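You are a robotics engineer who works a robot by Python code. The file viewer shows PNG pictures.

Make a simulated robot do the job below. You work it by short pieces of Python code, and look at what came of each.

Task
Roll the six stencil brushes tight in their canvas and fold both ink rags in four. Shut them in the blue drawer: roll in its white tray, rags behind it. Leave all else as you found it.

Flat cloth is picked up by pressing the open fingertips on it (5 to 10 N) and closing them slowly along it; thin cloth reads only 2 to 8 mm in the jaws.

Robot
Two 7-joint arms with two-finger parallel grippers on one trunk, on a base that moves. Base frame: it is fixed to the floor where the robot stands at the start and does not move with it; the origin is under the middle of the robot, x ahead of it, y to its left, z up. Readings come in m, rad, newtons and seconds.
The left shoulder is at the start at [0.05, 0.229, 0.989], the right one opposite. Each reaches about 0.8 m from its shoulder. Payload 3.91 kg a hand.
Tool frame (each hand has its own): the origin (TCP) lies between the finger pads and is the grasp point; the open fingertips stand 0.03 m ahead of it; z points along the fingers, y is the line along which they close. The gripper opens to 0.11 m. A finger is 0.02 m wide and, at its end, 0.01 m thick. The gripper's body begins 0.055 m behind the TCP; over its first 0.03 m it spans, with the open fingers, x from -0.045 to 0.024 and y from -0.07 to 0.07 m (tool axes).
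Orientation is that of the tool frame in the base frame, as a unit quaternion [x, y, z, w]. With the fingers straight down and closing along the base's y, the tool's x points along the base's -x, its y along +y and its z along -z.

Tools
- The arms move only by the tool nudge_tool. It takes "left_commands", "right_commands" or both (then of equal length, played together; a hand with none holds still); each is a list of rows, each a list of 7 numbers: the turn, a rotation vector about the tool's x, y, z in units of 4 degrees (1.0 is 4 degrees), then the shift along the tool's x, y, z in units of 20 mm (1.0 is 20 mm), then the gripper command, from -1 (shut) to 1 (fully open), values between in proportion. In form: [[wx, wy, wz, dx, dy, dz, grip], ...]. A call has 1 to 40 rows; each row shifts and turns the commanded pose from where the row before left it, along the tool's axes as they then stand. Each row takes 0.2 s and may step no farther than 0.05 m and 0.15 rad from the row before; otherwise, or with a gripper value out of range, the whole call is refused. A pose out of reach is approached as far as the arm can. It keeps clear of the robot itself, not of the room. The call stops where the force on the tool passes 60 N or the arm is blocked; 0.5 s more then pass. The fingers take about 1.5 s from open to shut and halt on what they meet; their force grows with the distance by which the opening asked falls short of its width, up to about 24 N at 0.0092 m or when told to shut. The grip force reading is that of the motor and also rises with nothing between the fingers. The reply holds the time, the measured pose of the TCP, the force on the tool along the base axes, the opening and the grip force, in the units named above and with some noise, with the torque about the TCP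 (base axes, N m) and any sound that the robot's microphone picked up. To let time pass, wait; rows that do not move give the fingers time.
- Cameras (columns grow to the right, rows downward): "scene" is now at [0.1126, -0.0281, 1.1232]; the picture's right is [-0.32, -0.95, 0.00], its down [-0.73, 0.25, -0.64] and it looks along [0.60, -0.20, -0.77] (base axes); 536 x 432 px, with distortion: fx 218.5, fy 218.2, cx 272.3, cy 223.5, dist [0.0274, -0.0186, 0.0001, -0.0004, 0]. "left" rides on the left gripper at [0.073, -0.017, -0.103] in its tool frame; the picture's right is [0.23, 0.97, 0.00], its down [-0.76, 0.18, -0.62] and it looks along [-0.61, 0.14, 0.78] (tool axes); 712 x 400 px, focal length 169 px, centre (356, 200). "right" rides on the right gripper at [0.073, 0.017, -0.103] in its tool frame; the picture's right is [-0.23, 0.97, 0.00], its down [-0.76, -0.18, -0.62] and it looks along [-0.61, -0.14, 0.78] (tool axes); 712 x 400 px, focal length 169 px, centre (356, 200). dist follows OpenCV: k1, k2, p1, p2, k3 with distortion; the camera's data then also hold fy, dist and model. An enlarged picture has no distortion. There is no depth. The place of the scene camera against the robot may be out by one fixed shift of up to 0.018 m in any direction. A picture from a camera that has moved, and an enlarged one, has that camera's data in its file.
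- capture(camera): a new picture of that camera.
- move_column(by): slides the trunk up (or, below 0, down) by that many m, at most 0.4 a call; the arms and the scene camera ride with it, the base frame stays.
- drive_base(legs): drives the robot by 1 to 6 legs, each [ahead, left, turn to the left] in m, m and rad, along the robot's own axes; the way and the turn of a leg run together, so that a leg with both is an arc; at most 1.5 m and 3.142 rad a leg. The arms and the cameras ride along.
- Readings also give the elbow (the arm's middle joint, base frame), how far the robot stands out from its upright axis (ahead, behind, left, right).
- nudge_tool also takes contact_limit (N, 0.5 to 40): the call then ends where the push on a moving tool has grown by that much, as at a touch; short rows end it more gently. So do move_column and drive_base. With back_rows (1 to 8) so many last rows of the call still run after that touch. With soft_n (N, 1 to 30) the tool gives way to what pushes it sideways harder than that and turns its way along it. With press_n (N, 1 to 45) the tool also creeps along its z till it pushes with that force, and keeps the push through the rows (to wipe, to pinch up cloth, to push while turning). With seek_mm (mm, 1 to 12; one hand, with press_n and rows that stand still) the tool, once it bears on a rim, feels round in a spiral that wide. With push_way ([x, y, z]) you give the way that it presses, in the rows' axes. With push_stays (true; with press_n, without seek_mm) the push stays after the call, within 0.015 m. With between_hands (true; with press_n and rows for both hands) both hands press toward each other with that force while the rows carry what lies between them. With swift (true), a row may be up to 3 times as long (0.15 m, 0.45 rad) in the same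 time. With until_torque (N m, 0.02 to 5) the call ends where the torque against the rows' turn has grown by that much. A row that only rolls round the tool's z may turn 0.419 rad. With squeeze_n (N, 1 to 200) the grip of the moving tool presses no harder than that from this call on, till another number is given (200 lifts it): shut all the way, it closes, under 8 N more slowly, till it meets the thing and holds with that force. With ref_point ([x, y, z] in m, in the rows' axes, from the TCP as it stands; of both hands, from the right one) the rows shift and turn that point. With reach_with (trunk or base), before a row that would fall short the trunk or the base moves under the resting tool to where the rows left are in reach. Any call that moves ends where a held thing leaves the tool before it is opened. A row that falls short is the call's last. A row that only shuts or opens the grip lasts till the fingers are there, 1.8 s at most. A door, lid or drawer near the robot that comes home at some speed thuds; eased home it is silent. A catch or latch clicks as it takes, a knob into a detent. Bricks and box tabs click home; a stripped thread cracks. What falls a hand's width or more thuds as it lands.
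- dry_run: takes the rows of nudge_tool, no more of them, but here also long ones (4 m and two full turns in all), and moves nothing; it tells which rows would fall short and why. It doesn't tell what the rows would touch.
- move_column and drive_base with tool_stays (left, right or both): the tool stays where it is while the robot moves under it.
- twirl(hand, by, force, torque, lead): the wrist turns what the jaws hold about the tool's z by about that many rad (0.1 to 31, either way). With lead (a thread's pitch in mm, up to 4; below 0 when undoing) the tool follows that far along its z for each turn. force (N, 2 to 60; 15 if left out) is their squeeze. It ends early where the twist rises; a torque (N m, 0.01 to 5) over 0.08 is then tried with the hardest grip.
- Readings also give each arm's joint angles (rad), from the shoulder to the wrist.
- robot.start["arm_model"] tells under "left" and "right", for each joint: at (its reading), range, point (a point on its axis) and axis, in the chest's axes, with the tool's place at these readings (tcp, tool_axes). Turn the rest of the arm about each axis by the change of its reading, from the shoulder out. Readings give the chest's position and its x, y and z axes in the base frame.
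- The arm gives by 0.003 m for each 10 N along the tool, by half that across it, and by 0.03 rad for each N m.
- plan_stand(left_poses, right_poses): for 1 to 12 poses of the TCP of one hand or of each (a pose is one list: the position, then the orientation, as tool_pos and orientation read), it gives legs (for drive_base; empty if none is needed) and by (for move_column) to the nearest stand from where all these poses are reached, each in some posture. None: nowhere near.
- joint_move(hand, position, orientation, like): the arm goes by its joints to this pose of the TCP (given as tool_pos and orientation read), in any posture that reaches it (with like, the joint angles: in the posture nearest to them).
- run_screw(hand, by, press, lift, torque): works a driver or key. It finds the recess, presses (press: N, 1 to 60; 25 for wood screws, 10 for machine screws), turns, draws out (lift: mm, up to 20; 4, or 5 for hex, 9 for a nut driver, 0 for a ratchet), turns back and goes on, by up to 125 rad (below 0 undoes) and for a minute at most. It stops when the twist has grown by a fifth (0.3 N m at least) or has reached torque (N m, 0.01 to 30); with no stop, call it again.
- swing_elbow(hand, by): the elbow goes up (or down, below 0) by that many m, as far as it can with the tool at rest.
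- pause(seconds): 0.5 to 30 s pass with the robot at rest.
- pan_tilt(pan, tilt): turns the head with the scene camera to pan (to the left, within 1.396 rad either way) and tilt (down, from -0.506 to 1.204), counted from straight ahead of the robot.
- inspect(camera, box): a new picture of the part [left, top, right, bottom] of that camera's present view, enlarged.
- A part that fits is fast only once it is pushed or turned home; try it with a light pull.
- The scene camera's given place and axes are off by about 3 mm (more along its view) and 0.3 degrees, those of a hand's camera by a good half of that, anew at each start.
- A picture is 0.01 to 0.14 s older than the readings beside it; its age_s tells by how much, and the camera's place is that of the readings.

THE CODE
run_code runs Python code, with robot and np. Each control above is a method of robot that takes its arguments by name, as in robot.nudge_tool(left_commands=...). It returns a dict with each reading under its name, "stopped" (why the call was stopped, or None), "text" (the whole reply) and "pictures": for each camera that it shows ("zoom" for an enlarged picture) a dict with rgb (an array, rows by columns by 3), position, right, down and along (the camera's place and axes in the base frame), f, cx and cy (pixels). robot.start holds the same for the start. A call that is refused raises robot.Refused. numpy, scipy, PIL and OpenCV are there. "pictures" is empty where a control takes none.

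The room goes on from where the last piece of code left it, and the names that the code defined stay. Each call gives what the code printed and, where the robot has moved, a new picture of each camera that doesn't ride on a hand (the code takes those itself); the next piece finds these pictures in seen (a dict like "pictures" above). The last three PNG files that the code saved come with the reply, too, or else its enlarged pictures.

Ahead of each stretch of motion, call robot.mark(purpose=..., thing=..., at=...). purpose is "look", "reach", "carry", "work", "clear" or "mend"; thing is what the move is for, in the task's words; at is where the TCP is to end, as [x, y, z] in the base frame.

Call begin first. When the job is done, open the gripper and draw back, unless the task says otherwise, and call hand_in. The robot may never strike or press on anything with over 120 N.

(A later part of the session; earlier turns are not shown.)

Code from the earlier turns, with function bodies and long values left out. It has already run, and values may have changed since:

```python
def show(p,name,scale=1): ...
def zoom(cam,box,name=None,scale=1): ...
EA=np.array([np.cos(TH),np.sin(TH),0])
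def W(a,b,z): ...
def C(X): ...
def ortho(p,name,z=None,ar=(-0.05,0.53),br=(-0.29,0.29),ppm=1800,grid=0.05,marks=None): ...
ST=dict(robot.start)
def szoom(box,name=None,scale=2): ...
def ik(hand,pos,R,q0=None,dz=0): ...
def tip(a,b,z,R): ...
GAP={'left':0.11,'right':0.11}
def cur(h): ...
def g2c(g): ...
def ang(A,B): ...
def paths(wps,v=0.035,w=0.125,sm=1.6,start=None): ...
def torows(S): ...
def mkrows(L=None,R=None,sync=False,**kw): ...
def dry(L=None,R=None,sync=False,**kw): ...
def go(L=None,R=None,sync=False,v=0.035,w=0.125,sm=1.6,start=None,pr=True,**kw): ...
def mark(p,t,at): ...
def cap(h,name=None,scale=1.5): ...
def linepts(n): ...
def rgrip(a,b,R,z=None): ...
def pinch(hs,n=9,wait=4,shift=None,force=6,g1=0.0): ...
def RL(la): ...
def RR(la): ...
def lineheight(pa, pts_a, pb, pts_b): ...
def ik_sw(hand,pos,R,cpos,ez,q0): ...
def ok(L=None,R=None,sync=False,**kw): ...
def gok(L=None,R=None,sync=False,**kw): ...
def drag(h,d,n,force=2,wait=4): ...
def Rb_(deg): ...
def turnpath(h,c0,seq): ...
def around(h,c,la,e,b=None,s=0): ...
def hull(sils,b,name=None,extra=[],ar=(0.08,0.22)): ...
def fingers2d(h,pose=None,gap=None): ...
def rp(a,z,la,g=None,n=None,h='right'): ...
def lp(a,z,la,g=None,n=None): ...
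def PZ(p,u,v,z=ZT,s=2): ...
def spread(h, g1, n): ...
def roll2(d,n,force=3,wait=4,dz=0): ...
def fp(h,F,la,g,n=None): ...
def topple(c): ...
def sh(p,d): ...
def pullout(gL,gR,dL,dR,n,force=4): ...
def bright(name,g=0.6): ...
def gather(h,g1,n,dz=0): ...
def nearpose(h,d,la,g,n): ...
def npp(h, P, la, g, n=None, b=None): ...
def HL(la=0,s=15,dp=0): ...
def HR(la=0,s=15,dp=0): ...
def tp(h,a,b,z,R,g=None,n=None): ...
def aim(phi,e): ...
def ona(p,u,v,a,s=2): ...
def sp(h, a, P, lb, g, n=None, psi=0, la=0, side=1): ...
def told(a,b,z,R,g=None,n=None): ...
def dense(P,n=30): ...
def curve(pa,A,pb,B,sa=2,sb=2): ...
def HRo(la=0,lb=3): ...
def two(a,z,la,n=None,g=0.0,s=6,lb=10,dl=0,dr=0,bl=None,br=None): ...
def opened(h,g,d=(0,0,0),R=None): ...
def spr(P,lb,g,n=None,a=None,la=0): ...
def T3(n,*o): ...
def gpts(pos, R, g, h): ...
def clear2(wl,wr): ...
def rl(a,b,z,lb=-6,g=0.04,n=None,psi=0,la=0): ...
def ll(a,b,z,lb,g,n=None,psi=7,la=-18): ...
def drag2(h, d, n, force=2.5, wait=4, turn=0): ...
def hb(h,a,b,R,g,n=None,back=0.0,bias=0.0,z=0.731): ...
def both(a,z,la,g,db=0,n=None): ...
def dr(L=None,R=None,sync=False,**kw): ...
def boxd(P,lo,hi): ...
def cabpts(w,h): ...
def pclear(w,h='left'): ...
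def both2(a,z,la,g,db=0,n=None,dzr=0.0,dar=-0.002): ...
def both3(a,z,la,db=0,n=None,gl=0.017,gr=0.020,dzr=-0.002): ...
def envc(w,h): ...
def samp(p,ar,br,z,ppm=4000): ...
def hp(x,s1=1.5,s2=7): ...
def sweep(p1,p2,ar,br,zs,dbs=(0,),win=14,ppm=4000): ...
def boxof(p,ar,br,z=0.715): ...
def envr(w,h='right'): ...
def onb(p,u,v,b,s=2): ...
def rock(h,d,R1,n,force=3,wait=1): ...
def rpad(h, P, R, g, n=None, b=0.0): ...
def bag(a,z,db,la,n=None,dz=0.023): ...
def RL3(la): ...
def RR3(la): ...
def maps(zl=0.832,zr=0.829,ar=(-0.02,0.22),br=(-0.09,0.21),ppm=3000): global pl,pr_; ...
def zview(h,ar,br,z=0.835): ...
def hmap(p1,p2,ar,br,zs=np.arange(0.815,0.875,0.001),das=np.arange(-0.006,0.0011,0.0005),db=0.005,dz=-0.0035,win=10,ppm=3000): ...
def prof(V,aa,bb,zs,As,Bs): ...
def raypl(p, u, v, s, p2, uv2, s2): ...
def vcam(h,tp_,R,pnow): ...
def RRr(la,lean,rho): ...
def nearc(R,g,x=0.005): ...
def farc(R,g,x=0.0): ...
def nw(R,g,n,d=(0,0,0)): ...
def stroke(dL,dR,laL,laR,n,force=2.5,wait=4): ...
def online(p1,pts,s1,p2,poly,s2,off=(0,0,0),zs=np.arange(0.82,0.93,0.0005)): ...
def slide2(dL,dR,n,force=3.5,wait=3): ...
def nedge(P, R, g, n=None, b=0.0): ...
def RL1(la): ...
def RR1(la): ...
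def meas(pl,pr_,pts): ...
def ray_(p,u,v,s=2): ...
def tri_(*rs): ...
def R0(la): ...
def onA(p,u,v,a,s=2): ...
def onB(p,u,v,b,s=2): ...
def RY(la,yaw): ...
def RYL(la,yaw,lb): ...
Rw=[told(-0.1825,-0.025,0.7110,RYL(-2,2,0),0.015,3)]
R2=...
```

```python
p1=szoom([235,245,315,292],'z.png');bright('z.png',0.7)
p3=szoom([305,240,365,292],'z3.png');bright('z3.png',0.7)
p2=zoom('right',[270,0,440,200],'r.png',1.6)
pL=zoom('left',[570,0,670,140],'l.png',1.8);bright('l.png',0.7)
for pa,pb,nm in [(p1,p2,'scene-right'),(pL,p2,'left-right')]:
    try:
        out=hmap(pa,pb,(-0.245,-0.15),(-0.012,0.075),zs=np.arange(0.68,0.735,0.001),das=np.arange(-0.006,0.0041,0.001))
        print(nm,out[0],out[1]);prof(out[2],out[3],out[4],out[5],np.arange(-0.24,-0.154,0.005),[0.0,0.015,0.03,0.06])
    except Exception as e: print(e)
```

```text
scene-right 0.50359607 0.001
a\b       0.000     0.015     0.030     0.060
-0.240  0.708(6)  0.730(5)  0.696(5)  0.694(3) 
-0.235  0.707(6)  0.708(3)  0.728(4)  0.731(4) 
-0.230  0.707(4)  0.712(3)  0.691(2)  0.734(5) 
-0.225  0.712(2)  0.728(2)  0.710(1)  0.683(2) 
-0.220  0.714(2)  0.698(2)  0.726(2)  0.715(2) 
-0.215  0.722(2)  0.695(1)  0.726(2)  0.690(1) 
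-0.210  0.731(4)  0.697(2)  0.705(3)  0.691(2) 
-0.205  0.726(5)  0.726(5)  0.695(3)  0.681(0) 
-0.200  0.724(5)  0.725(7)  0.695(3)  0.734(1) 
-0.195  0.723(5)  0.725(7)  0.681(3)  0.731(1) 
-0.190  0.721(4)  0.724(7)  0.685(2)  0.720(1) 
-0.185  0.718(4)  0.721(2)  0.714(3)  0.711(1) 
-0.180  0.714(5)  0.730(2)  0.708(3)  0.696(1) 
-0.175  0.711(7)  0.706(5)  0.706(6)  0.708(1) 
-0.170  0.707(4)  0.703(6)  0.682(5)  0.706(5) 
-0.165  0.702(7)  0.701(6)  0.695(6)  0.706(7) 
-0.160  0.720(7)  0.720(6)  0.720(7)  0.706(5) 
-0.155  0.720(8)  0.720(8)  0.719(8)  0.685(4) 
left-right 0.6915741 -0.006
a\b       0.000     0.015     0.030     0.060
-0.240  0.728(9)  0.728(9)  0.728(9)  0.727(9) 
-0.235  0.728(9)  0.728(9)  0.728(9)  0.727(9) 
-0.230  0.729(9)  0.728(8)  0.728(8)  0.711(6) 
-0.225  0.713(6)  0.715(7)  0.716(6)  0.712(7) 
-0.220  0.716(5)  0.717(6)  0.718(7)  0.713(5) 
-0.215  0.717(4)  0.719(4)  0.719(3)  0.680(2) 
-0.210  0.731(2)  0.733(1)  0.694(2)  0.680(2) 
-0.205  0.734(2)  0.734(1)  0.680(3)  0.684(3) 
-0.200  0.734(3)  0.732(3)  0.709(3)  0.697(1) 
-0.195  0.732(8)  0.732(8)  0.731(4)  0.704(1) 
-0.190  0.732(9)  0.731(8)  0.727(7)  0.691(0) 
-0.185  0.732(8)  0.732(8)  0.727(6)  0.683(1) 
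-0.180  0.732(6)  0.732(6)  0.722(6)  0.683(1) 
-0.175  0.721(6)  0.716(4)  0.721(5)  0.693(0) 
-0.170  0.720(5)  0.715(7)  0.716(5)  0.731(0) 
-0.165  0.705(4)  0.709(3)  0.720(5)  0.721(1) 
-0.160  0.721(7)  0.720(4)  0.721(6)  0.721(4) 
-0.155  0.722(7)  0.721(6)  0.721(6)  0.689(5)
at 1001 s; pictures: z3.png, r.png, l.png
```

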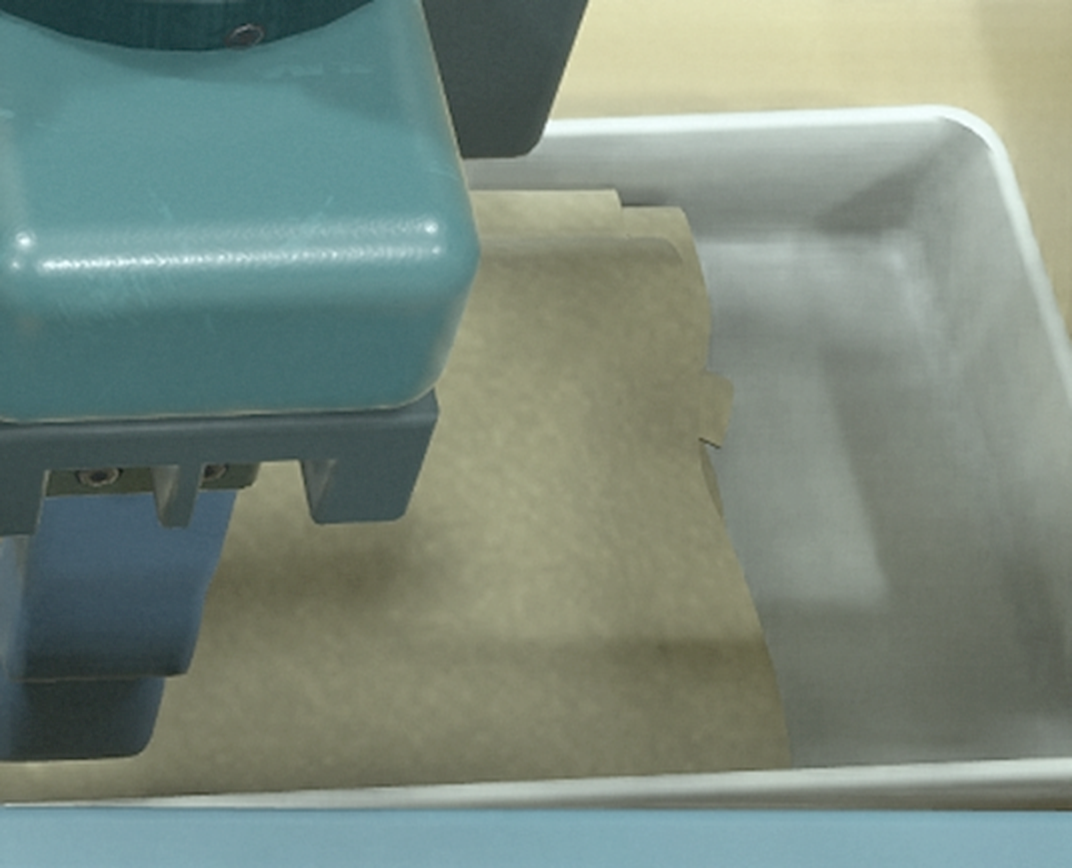

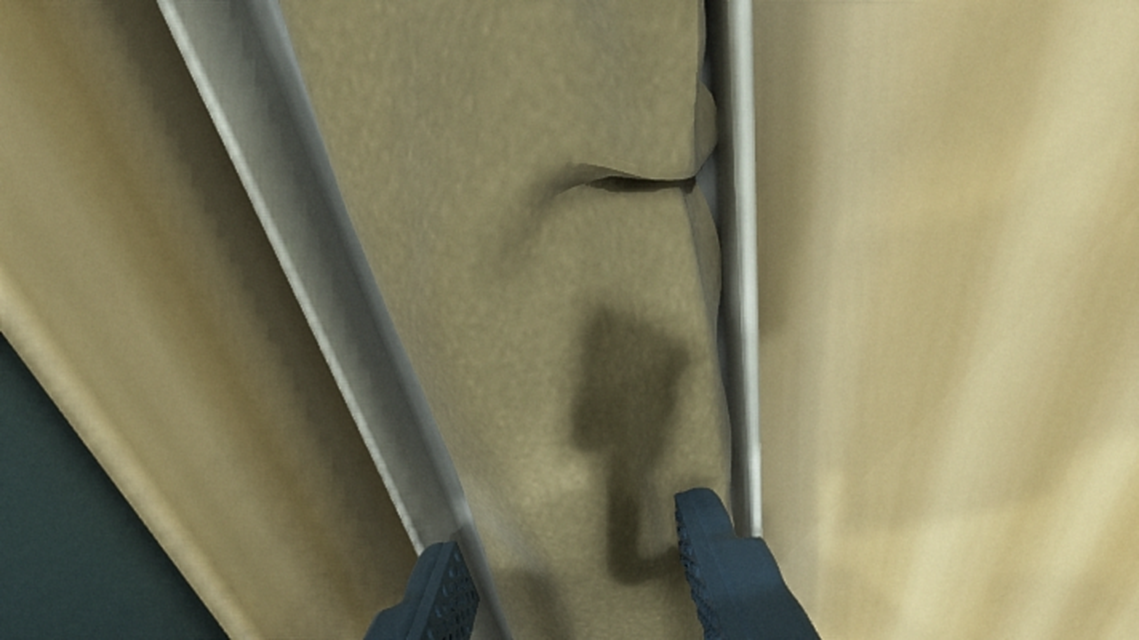

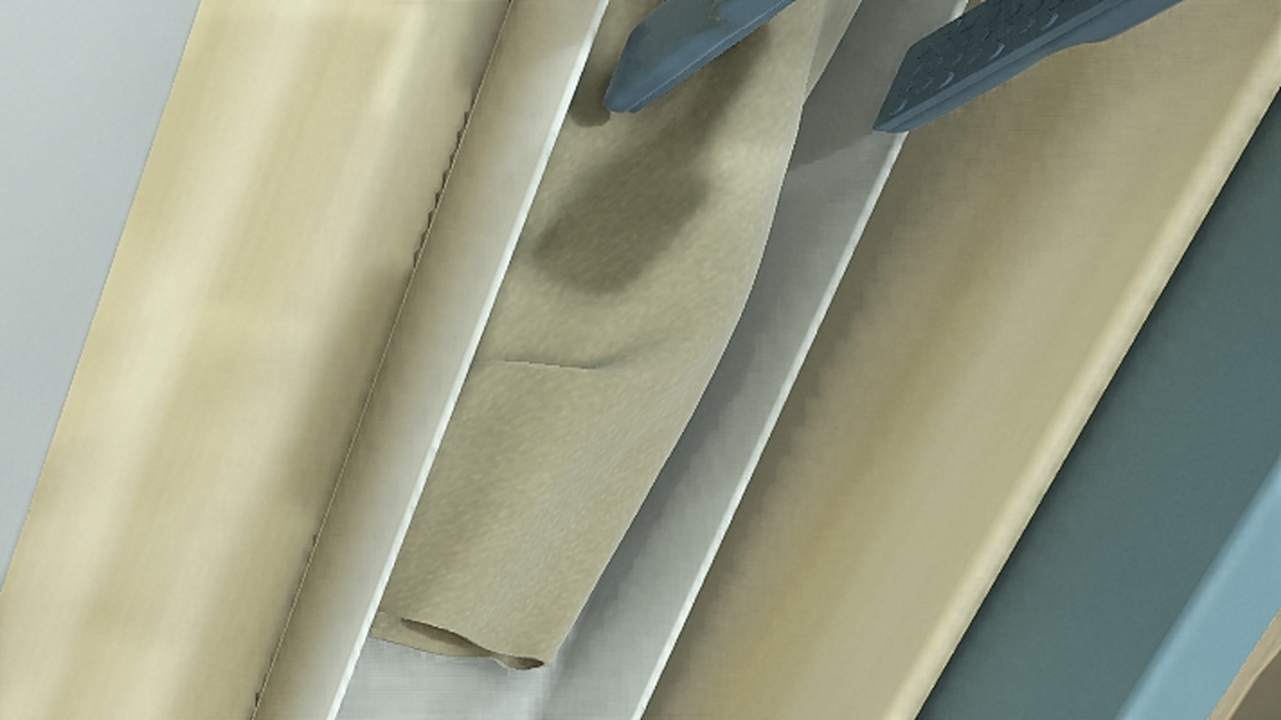

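```python
pz=zoom('right',[285,0,385,200],'r.png',2);bright('r.png',0.75)
for nm,uv in [('front rim',(415,545)),('front rim',(300,300)),('front rim',(165,10)),('cloth front',(470,510)),('cloth front',(420,390)),('cloth front',(345,210)),('cloth front',(280,10)),('wall foot',(235,10)),('wall foot',(300,170)),('rear rim',(757,520)),('rear rim',(748,20)),('cloth rear',(730,440)),('cloth rear',(700,250))]:
    print(nm,[PZ(p2,*uv,z,1.6).round(4).tolist() for z in (0.688,0.698,0.711)])
print(C(p2['position']))
for a,la,g in [(-0.20,3,0.066),(-0.20,6,0.066),(-0.19,2,0.066),(-0.18,0,0.066)]:
    print(a,la,envr(told(a,-0.015,0.690+g/2*np.sin(np.radians(la)),RYL(la,2,0),g)))
```

```text
front rim [[-0.2608, -0.0283, 0.688], [-0.2554, -0.0234, 0.698], [-0.2484, -0.017, 0.711]]
front rim [[-0.264, 0.0439, 0.688], [-0.2584, 0.0442, 0.698], [-0.2512, 0.0445, 0.711]]
front rim [[-0.2661, 0.0946, 0.688], [-0.2604, 0.0916, 0.698], [-0.253, 0.0877, 0.711]]
cloth front [[-0.238, -0.0188, 0.688], [-0.2341, -0.0145, 0.698], [-0.2291, -0.0089, 0.711]]
cloth front [[-0.2408, 0.018, 0.688], [-0.2368, 0.02, 0.698], [-0.2315, 0.0225, 0.711]]
cloth front [[-0.2439, 0.0585, 0.688], [-0.2397, 0.0578, 0.698], [-0.2341, 0.0569, 0.711]]
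cloth front [[-0.2427, 0.0897, 0.688], [-0.2385, 0.087, 0.698], [-0.2331, 0.0836, 0.711]]
wall foot [[-0.2518, 0.0916, 0.688], [-0.247, 0.0888, 0.698], [-0.2408, 0.0852, 0.711]]
wall foot [[-0.251, 0.067, 0.688], [-0.2463, 0.0658, 0.698], [-0.2401, 0.0642, 0.711]]
rear rim [[-0.15, -0.0352, 0.688], [-0.1518, -0.0299, 0.698], [-0.154, -0.0229, 0.711]]
rear rim [[-0.1535, 0.0698, 0.688], [-0.1551, 0.0684, 0.698], [-0.157, 0.0666, 0.711]]
cloth rear [[-0.1577, -0.0094, 0.688], [-0.159, -0.0057, 0.698], [-0.1606, -0.0009, 0.711]]
cloth rear [[-0.1639, 0.0358, 0.688], [-0.1648, 0.0366, 0.698], [-0.1659, 0.0376, 0.711]]
[-0.1774  0.0482  0.8438]
-0.2 3 [0.009, 0.008, 0.143, 0.126, 0.201, 0.123]
-0.2 6 [0.013, 0.013, 0.144, 0.126, 0.201, 0.117]
-0.19 2 [0.017, 0.008, 0.143, 0.126, 0.2, 0.115]
-0.18 0 [0.024, 0.012, 0.143, 0.127, 0.2, 0.109]
at 1001 s; pictures: r.png
```

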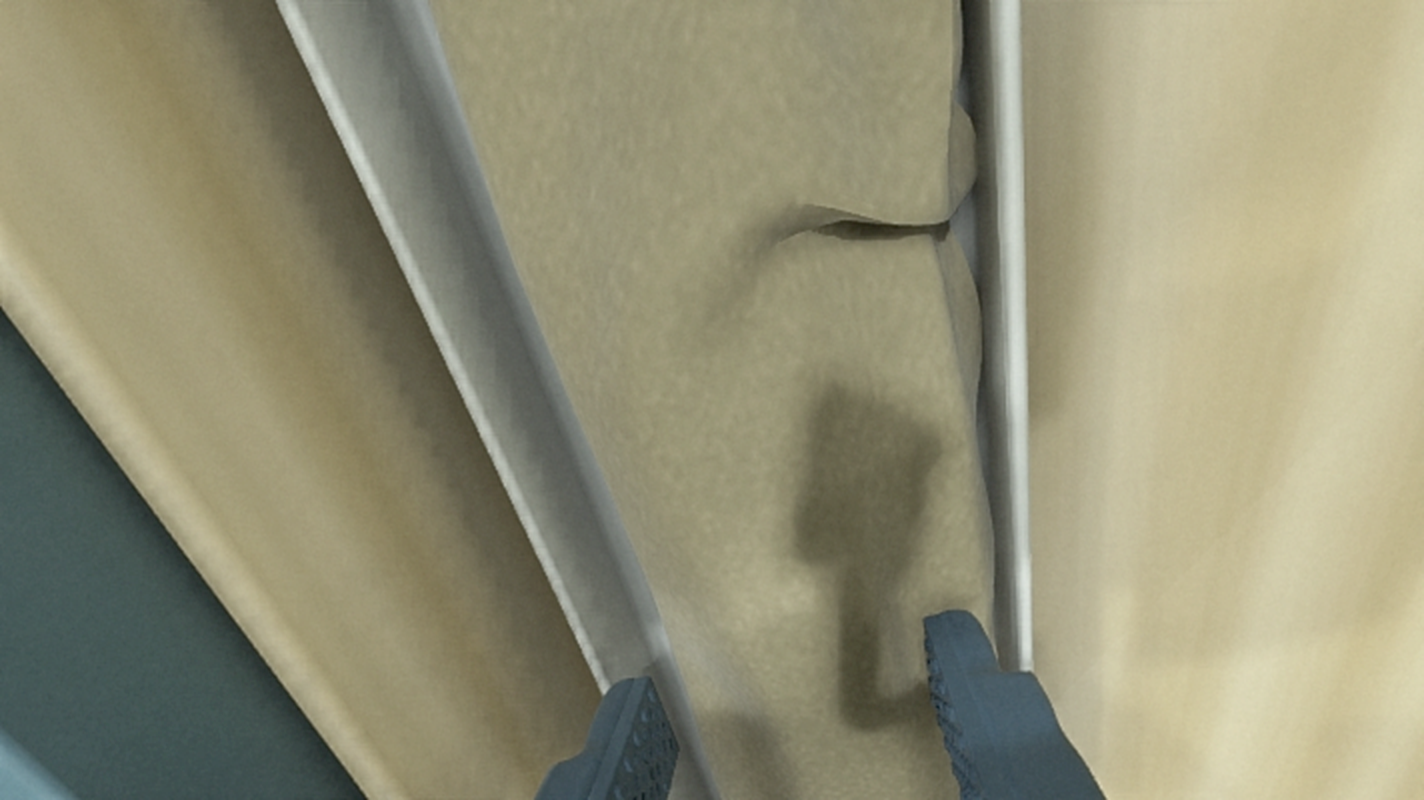

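```python
BT=-0.022
mark('mend','brush roll: close the brushes up in the tray',tip(-0.2,BT,0.69,R0(3)))
Rw=[told(-0.2020,BT,0.7135,RYL(4,2,0),0.067,3),told(-0.2010,BT,0.702,RYL(3,2,0),0.067,3),told(-0.2005,BT,0.6915,RYL(3,2,0),0.067,4)]
r=gok(R=Rw,sm=0.6,contact_limit=3)
zl=zoom('left',[500,0,712,190],'l.png',1.6);bright('l.png',0.7);zr=zoom('right',[250,0,470,230],'r.png',1.6);bright('r.png',0.7);zs=szoom([200,215,380,305],'s.png');bright('s.png',0.8)
```

```text
rows 11 t=1003.3 stop stopped in row 11 (right hand): the force on the tool changed by as much as was asked; the commanded pose now lies on the row's line, as far along as the tool got
  r tip [-0.2009 -0.0218  0.6956] err [-0.6  0.3  4.1] 0.3deg F [-1.1 -0.7  2. ] gap 0.0659 gf 0.1 q [ 1.42  0.49 -1.76  2.09 -1.77  1.42  0.03]
   ["right joints allow a turn about the tool's z of: [3.142, -2.967]", "stopped in row 11 (right hand): the force on the tool changed by as much as was asked; the commanded pose now lies on the row's line, as far along as the tool got"]
at 1003 s; pictures: scene, l.png, r.png, s.png
```

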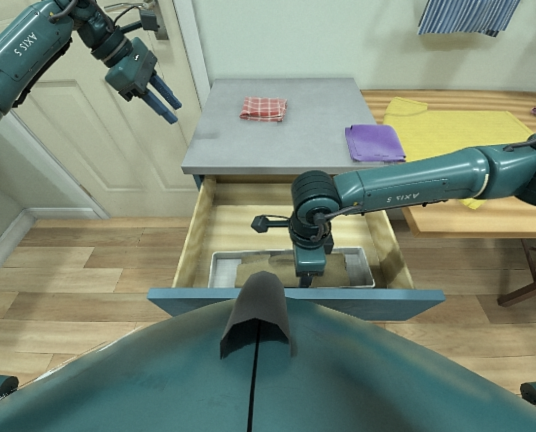

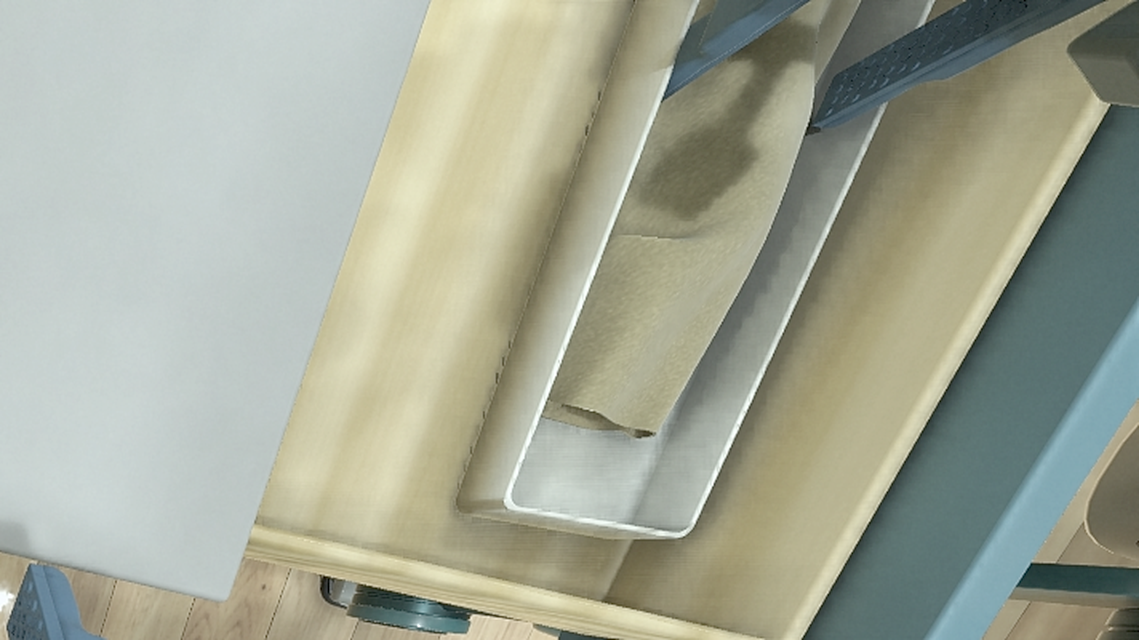

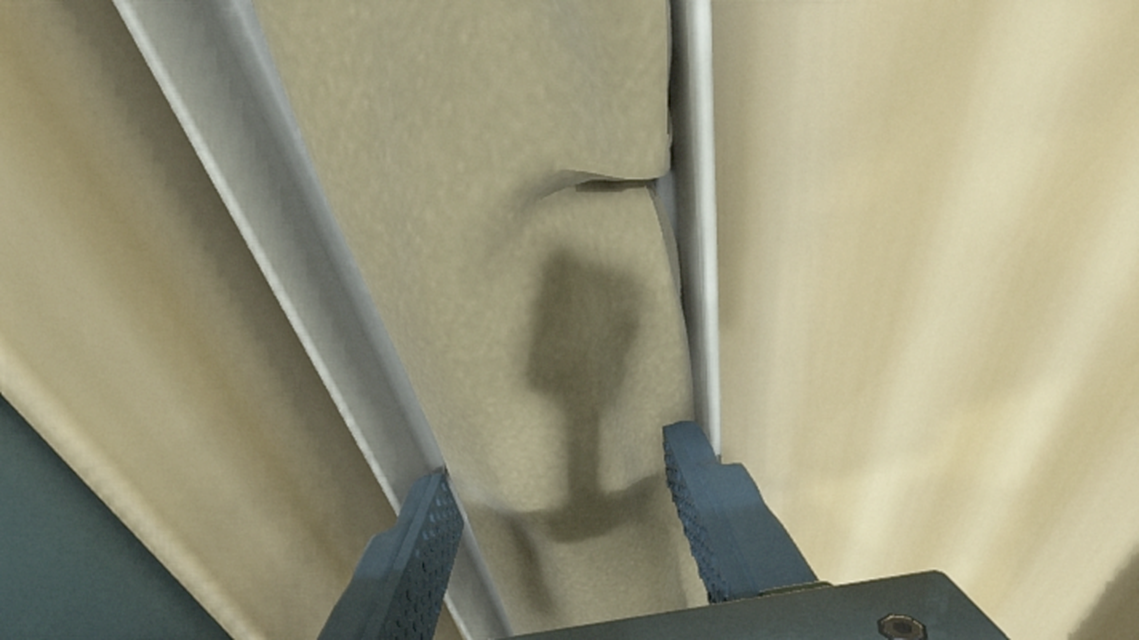

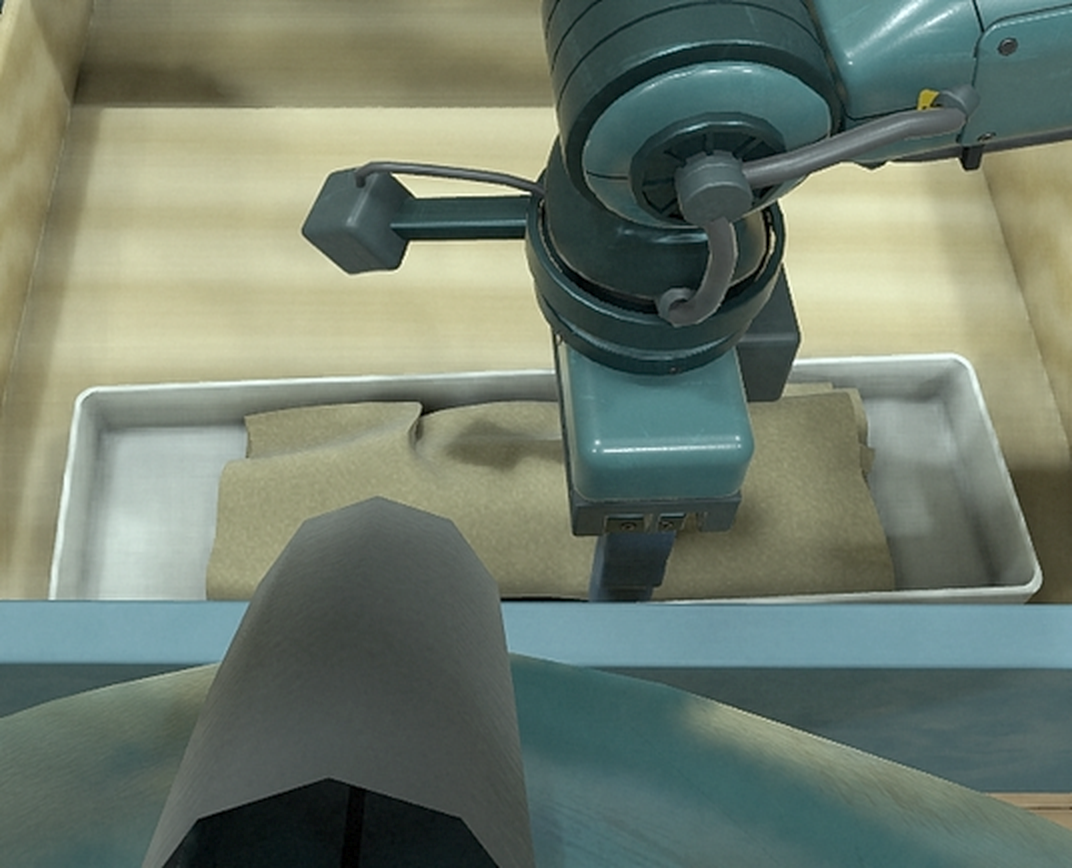

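```python
import inspect as _i
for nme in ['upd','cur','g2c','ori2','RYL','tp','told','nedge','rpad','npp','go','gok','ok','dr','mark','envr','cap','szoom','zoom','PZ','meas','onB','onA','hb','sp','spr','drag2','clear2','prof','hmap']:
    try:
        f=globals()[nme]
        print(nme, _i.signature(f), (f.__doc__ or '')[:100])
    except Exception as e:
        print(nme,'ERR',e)
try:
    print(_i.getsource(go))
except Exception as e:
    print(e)
print(cur('right'),GAP)
```

```text
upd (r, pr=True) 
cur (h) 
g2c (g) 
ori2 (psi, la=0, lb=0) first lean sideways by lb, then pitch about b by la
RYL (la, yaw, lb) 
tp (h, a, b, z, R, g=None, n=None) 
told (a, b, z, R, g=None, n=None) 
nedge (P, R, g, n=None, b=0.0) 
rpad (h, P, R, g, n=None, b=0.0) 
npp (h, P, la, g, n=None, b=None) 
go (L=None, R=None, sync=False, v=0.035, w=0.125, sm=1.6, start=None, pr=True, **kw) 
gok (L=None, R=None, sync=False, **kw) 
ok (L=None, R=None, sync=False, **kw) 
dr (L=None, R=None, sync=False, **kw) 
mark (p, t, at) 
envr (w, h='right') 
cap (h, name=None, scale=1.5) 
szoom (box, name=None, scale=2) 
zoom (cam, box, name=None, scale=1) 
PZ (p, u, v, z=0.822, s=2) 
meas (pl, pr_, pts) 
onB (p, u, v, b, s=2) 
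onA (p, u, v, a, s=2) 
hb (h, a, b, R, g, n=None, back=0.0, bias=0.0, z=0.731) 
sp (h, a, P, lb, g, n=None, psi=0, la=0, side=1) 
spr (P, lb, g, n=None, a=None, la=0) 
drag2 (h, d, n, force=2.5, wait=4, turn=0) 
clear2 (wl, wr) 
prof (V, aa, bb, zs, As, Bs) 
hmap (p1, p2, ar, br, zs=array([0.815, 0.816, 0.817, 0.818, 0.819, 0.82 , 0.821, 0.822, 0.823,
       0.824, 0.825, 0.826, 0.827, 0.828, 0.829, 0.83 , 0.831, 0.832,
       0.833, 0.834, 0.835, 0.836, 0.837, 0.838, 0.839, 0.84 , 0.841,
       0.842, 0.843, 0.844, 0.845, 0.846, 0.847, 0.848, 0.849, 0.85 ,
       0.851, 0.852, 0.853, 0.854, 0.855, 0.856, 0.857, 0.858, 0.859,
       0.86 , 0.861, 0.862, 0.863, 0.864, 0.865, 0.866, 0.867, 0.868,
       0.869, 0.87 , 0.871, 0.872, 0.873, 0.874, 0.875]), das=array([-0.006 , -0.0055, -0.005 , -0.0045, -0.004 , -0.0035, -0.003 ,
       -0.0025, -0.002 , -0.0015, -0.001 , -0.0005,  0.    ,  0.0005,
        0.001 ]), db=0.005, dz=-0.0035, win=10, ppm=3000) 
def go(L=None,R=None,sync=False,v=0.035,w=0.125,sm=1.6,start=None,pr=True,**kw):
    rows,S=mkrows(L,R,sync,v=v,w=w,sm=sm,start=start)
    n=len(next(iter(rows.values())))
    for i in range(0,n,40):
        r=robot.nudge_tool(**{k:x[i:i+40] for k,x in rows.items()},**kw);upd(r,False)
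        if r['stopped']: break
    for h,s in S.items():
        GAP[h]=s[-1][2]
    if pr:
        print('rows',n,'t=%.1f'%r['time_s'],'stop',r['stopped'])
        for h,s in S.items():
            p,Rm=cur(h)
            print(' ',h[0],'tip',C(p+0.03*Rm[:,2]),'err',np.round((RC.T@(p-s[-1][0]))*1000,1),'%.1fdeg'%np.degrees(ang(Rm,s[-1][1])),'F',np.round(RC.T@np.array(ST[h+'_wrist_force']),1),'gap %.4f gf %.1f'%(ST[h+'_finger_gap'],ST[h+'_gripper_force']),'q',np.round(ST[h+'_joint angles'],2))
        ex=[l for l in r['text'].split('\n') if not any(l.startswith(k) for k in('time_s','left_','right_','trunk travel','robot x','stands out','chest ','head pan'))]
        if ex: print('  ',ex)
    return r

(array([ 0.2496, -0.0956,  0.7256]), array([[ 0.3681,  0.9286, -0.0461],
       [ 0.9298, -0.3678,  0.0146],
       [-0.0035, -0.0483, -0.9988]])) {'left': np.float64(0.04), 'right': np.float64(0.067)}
at 1003 s; pictures: none, as the robot has not moved
```

```python
pl0=zoom('left',[500,0,712,190],'l0.png',1)
pr0=zoom('right',[250,0,470,230],'r0.png',1)
ps0=szoom([200,215,380,305],'s0.png')
```

```text
at 1003 s; pictures: l0.png, r0.png, s0.png
```

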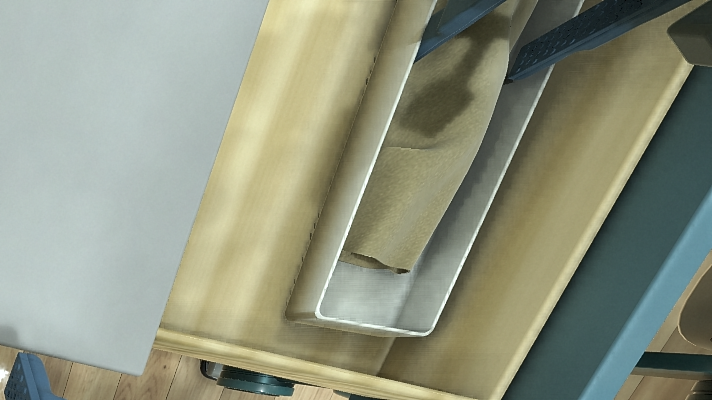

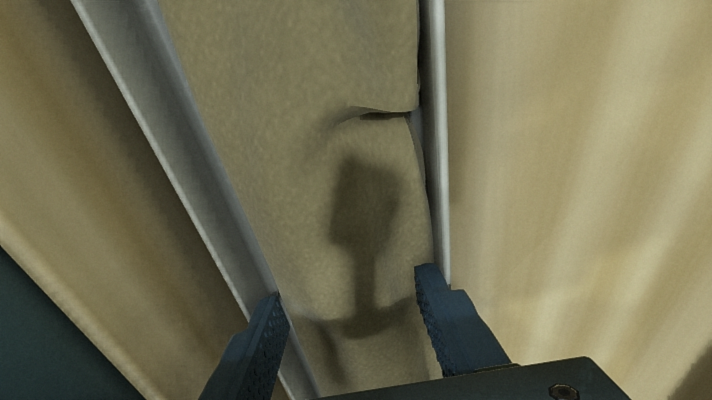

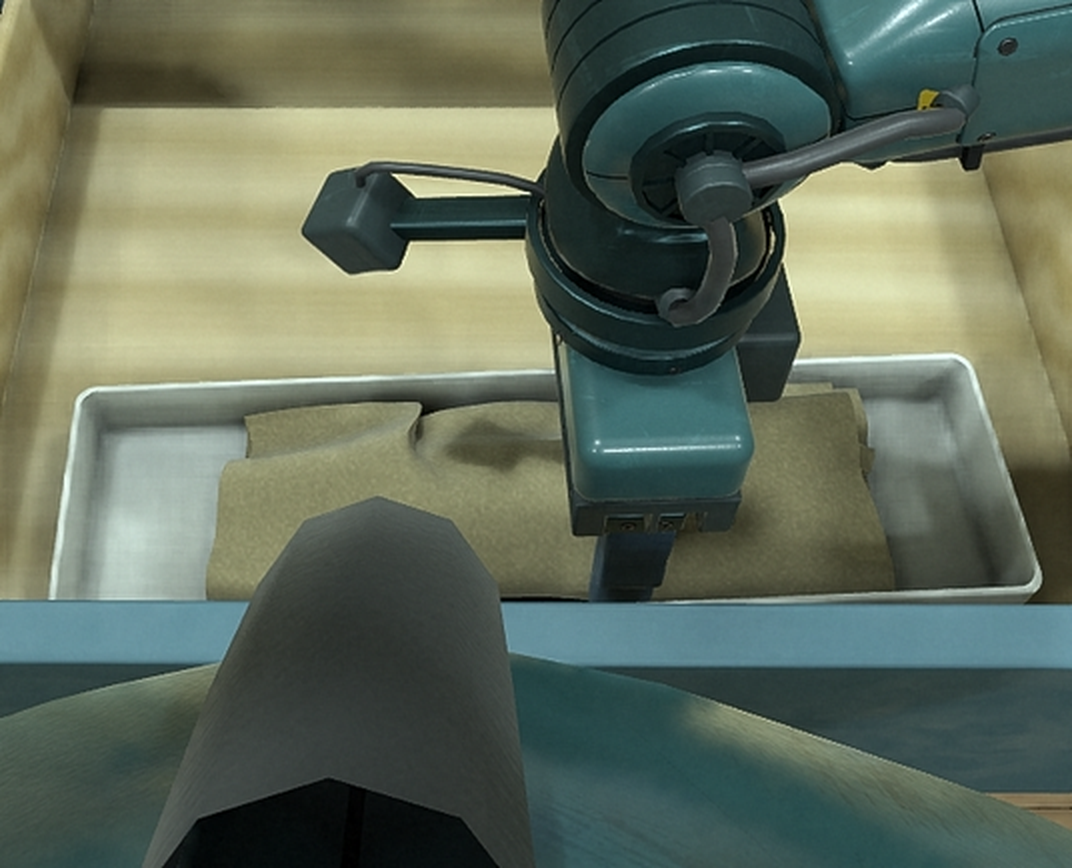

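```python
print(np.round(ST['right_joint angles'],2), [ (j['range']) for j in robot.start['arm_model']['right']['joints']] if 'joints' in robot.start['arm_model']['right'] else robot.start['arm_model']['right'].keys())
p,Rm=cur('right');y=Rm[:,1]*np.sign(Rm[:,1]@EA);T=p+0.03*Rm[:,2]
print('rear pad',C(T+y*0.033),'front pad',C(T-y*0.033))
for la in (3,8,12,16):
    w=[rpad('right',(-0.143,0.694),RYL(3,2,0),0.067,6,b=BT),rpad('right',(-0.143,0.694),RYL(la,2,0),0.048,8,b=BT)]
    print(la,dr(R=w),envr(w[-1]))
```

```text
[ 1.42  0.49 -1.76  2.09 -1.77  1.42  0.03] dict_keys(['at', 'range', 'point', 'axis', 'slides', 'tcp', 'tool_axes'])
rear pad [-0.168  -0.0207  0.694 ] front pad [-0.2339 -0.0228  0.6972]
3 (16, 'OK') [0.042, 0.031, 0.136, 0.135, 0.192, 0.09]
8 (16, 'OK') [0.05, 0.042, 0.136, 0.134, 0.192, 0.079]
12 (16, 'OK') [0.057, 0.05, 0.136, 0.133, 0.192, 0.069]
16 (16, 'OK') [0.065, 0.058, 0.137, 0.132, 0.192, 0.059]
at 1003 s; pictures: scene
```

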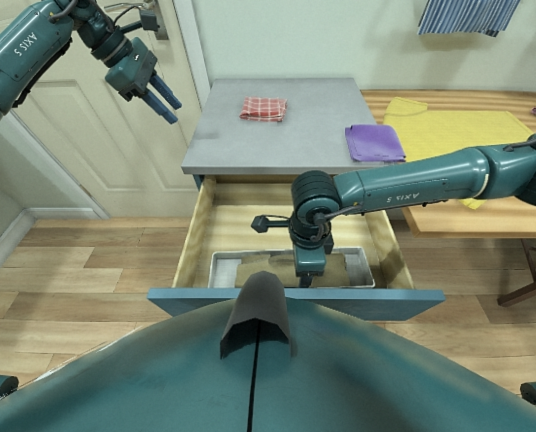

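```python
mark('work','stencil brushes in their canvas',W(-0.168,BT,0.728))
w=[rpad('right',(-0.143,0.6935),RYL(5,2,0),0.067,9,b=BT+0.001),rpad('right',(-0.143,0.6935),RYL(10,2,0),0.049,10,b=BT+0.001)]
r=go(R=w,squeeze_n=7)
pl1=zoom('left',[500,0,712,190],'l0.png',1)
pr1=zoom('right',[250,0,470,230],'r0.png',1)
ps1=szoom([200,215,380,305],'s0.png')
```

```text
rows 21 t=1007.7 stop None
  r tip [-0.1672 -0.0222  0.6977] err [-0.1 -0.4  0. ] 0.1deg F [-2.2 -0.5  3. ] gap 0.0483 gf 0.1 q [ 1.41  0.47 -1.71  1.88 -1.6   1.44 -0.19]
   ["right joints allow a turn about the tool's z of: [3.142, -2.793]"]
at 1008 s; pictures: scene, l0.png, r0.png, s0.png
```

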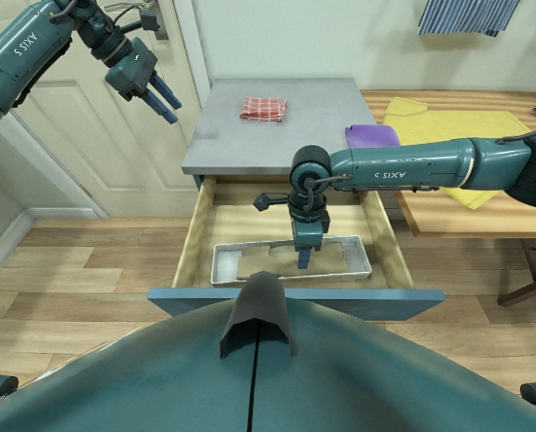

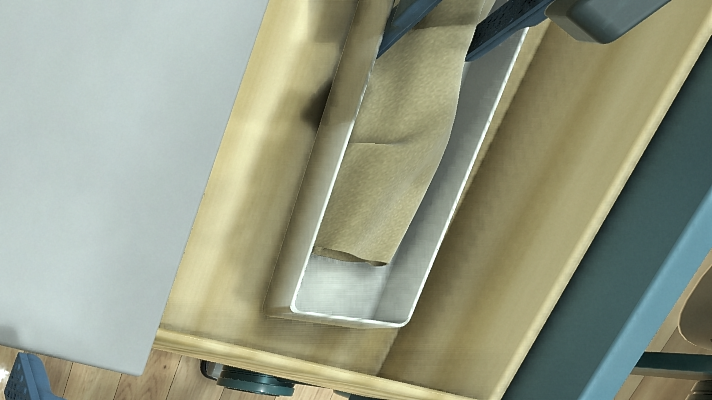

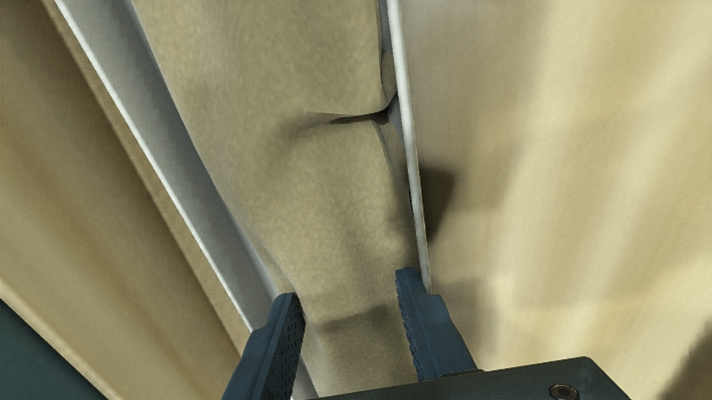

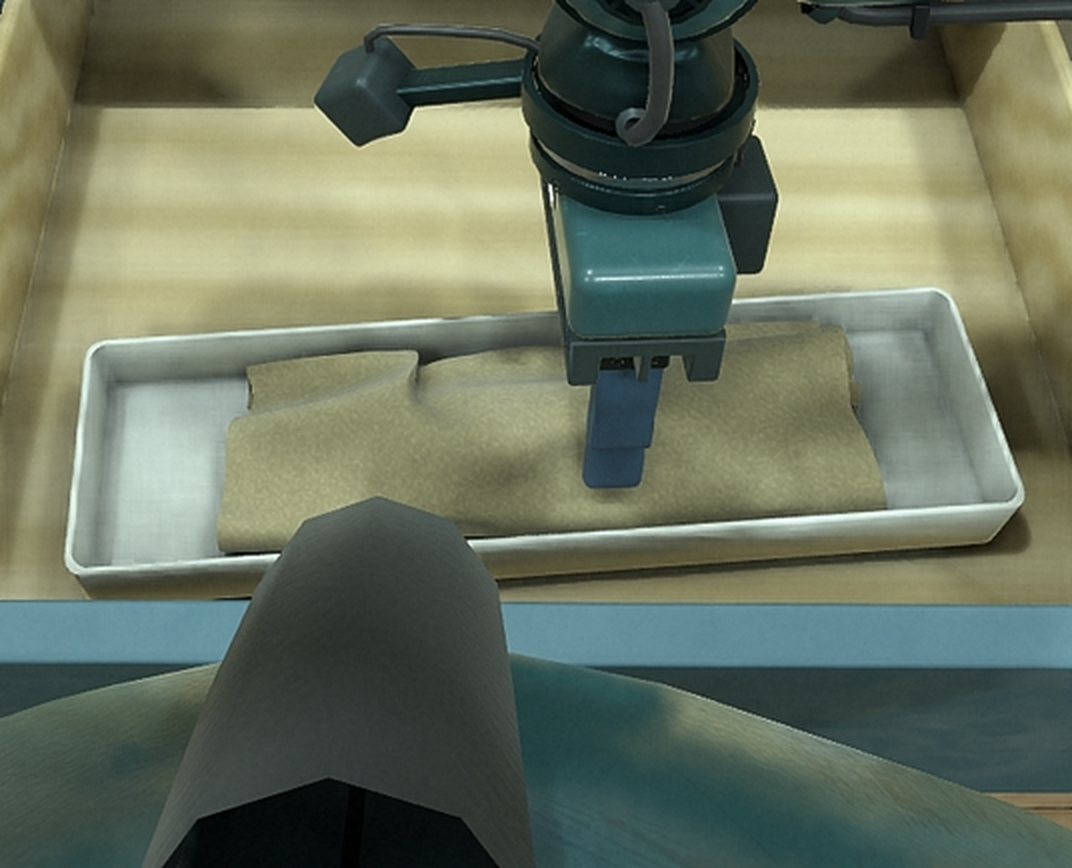

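```python
psz=szoom([225,232,355,292],'s1.png',2)
prz=zoom('right',[290,60,430,200],'r1.png',1.5)
```

```text
at 1008 s; pictures: s1.png, r1.png
```

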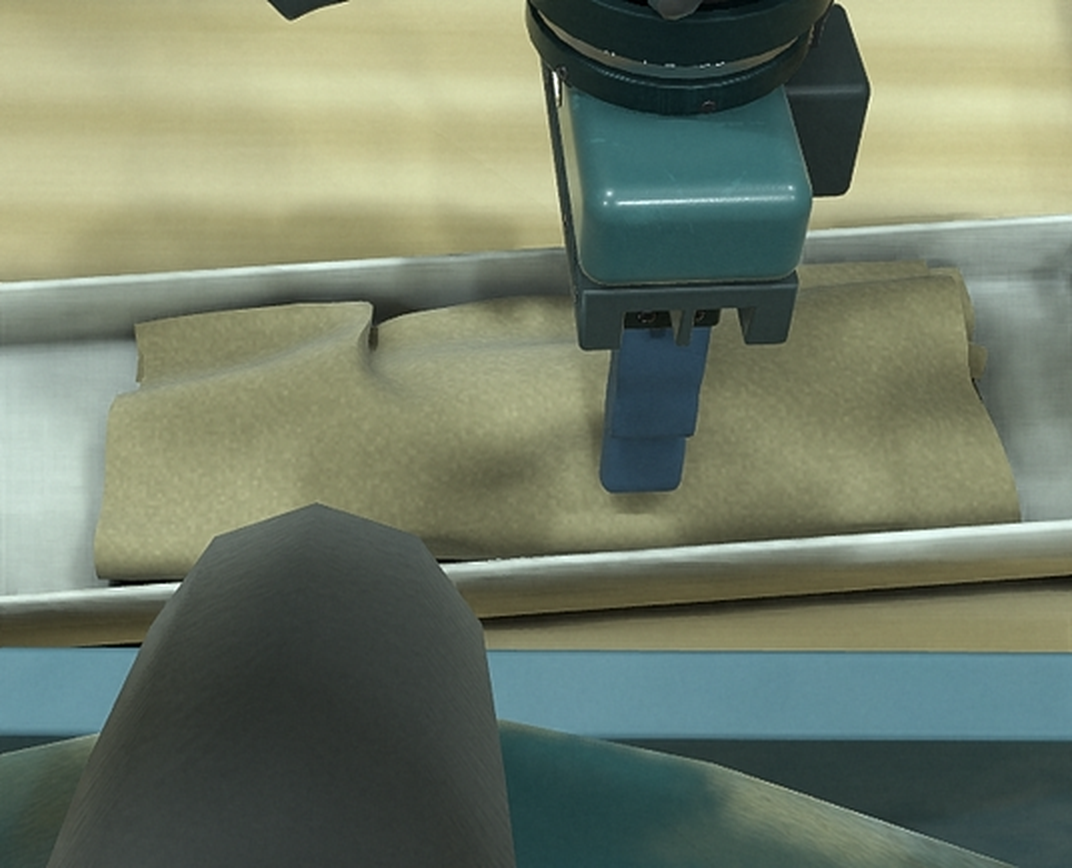

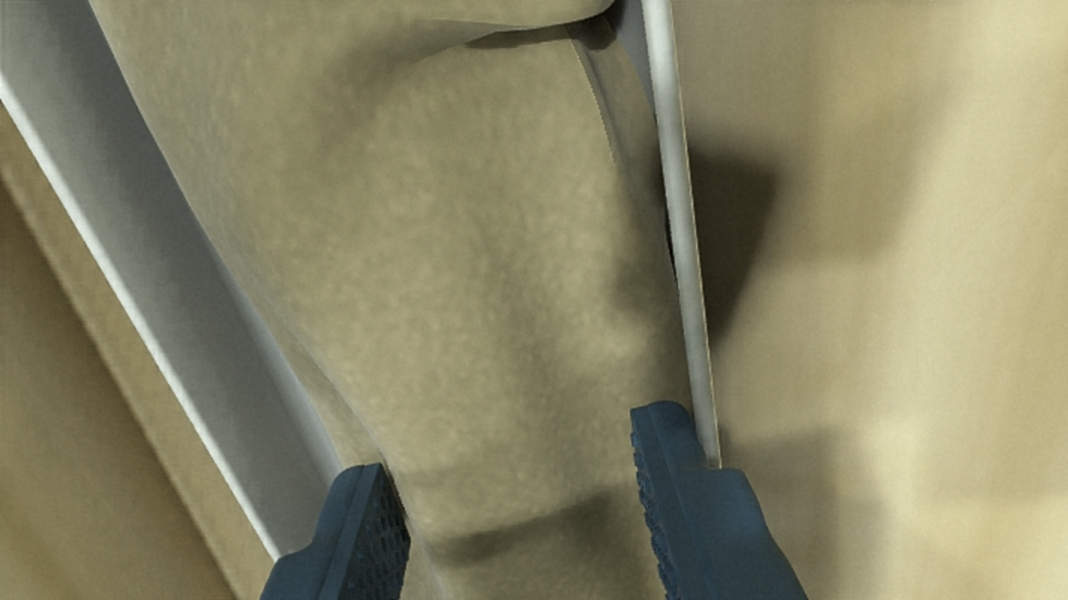

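```python
pR=zoom('right',[280,10,440,200]);pS=szoom([235,240,325,290]);pS2=szoom([270,235,360,285]);pL=zoom('left',[580,0,670,110])
sc,da,V,aa,bb,zs=hmap(pS,pR,(-0.235,-0.12),(-0.03,0.09),zs=np.arange(0.686,0.74,0.001),das=np.arange(-0.006,0.0021,0.0005),db=0.006,win=8)
print(sc,da)
prof(V,aa,bb,zs,np.arange(-0.13,-0.225,-0.005),[0.075,0.06,0.045,0.03,0.015,0.0,-0.015,-0.025])
ortho(pS,'o1.png',z=0.705,ar=(-0.25,-0.10),br=(-0.14,0.13),ppm=4000,grid=0.02)
ortho(pR,'o2.png',z=0.702,ar=(-0.25,-0.10),br=(-0.14,0.13),ppm=4000,grid=0.02)
show(pL,'o3.png',1.5)
```

```text
0.5287228 -0.004499999999999999
a\b       0.075     0.060     0.045     0.030     0.015     0.000    -0.015    -0.025
-0.130  0.693(1)  0.708(4)  0.708(6)  0.708(7)  0.732(6)  0.709(8)  0.698(2)  0.686(6) 
-0.135  0.702(1)  0.698(4)  0.735(4)  0.696(6)  0.696(4)  0.694(7)  0.698(3)  0.708(5) 
-0.140  0.710(1)  0.698(5)  0.686(4)  0.696(9)  0.696(8)  0.696(9)  0.709(2)  0.708(5) 
-0.145  0.691(2)  0.700(2)  0.686(5)  0.696(7)  0.698(7)  0.697(7)  0.686(1)  0.708(5) 
-0.150  0.700(3)  0.686(2)  0.686(6)  0.725(4)  0.725(7)  0.726(5)  0.727(2)  0.709(5) 
-0.155  0.708(3)  0.687(2)  0.692(6)  0.725(3)  0.725(5)  0.727(5)  0.705(1)  0.715(3) 
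-0.160  0.717(3)  0.687(3)  0.739(2)  0.728(3)  0.729(3)  0.737(5)  0.710(1)  0.709(2) 
-0.165  0.725(3)  0.688(3)  0.714(3)  0.718(3)  0.725(3)  0.713(3)  0.693(3)  0.693(3) 
-0.170  0.734(3)  0.706(3)  0.720(4)  0.693(3)  0.732(3)  0.719(5)  0.732(2)  0.693(5) 
-0.175  0.739(1)  0.693(2)  0.723(4)  0.718(2)  0.715(3)  0.720(7)  0.720(2)  0.704(5) 
-0.180  0.686(0)  0.694(2)  0.722(5)  0.687(3)  0.715(3)  0.719(4)  0.717(2)  0.735(3) 
-0.185  0.687(2)  0.694(2)  0.722(4)  0.691(3)  0.719(4)  0.716(5)  0.706(2)  0.713(5) 
-0.190  0.697(3)  0.739(5)  0.686(2)  0.727(3)  0.725(4)  0.724(5)  0.706(5)  0.713(4) 
-0.195  0.708(2)  0.691(2)  0.707(2)  0.727(3)  0.724(3)  0.721(4)  0.707(8)  0.699(5) 
-0.200  0.714(2)  0.712(6)  0.710(5)  0.710(3)  0.718(5)  0.719(5)  0.708(8)  0.730(4) 
-0.205  0.708(2)  0.712(6)  0.710(4)  0.704(6)  0.702(6)  0.690(6)  0.698(5)  0.725(3) 
-0.210  0.708(3)  0.712(6)  0.709(5)  0.704(3)  0.692(5)  0.691(8)  0.689(6)  0.721(7) 
-0.215  0.726(3)  0.703(4)  0.732(4)  0.723(5)  0.713(8)  0.713(8)  0.713(8)  0.713(8) 
-0.220  0.693(3)  0.698(5)  0.731(6)  0.693(5)  0.713(8)  0.713(8)  0.713(8)  0.713(8)
at 1008 s; pictures: o1.png, o2.png, o3.png
```

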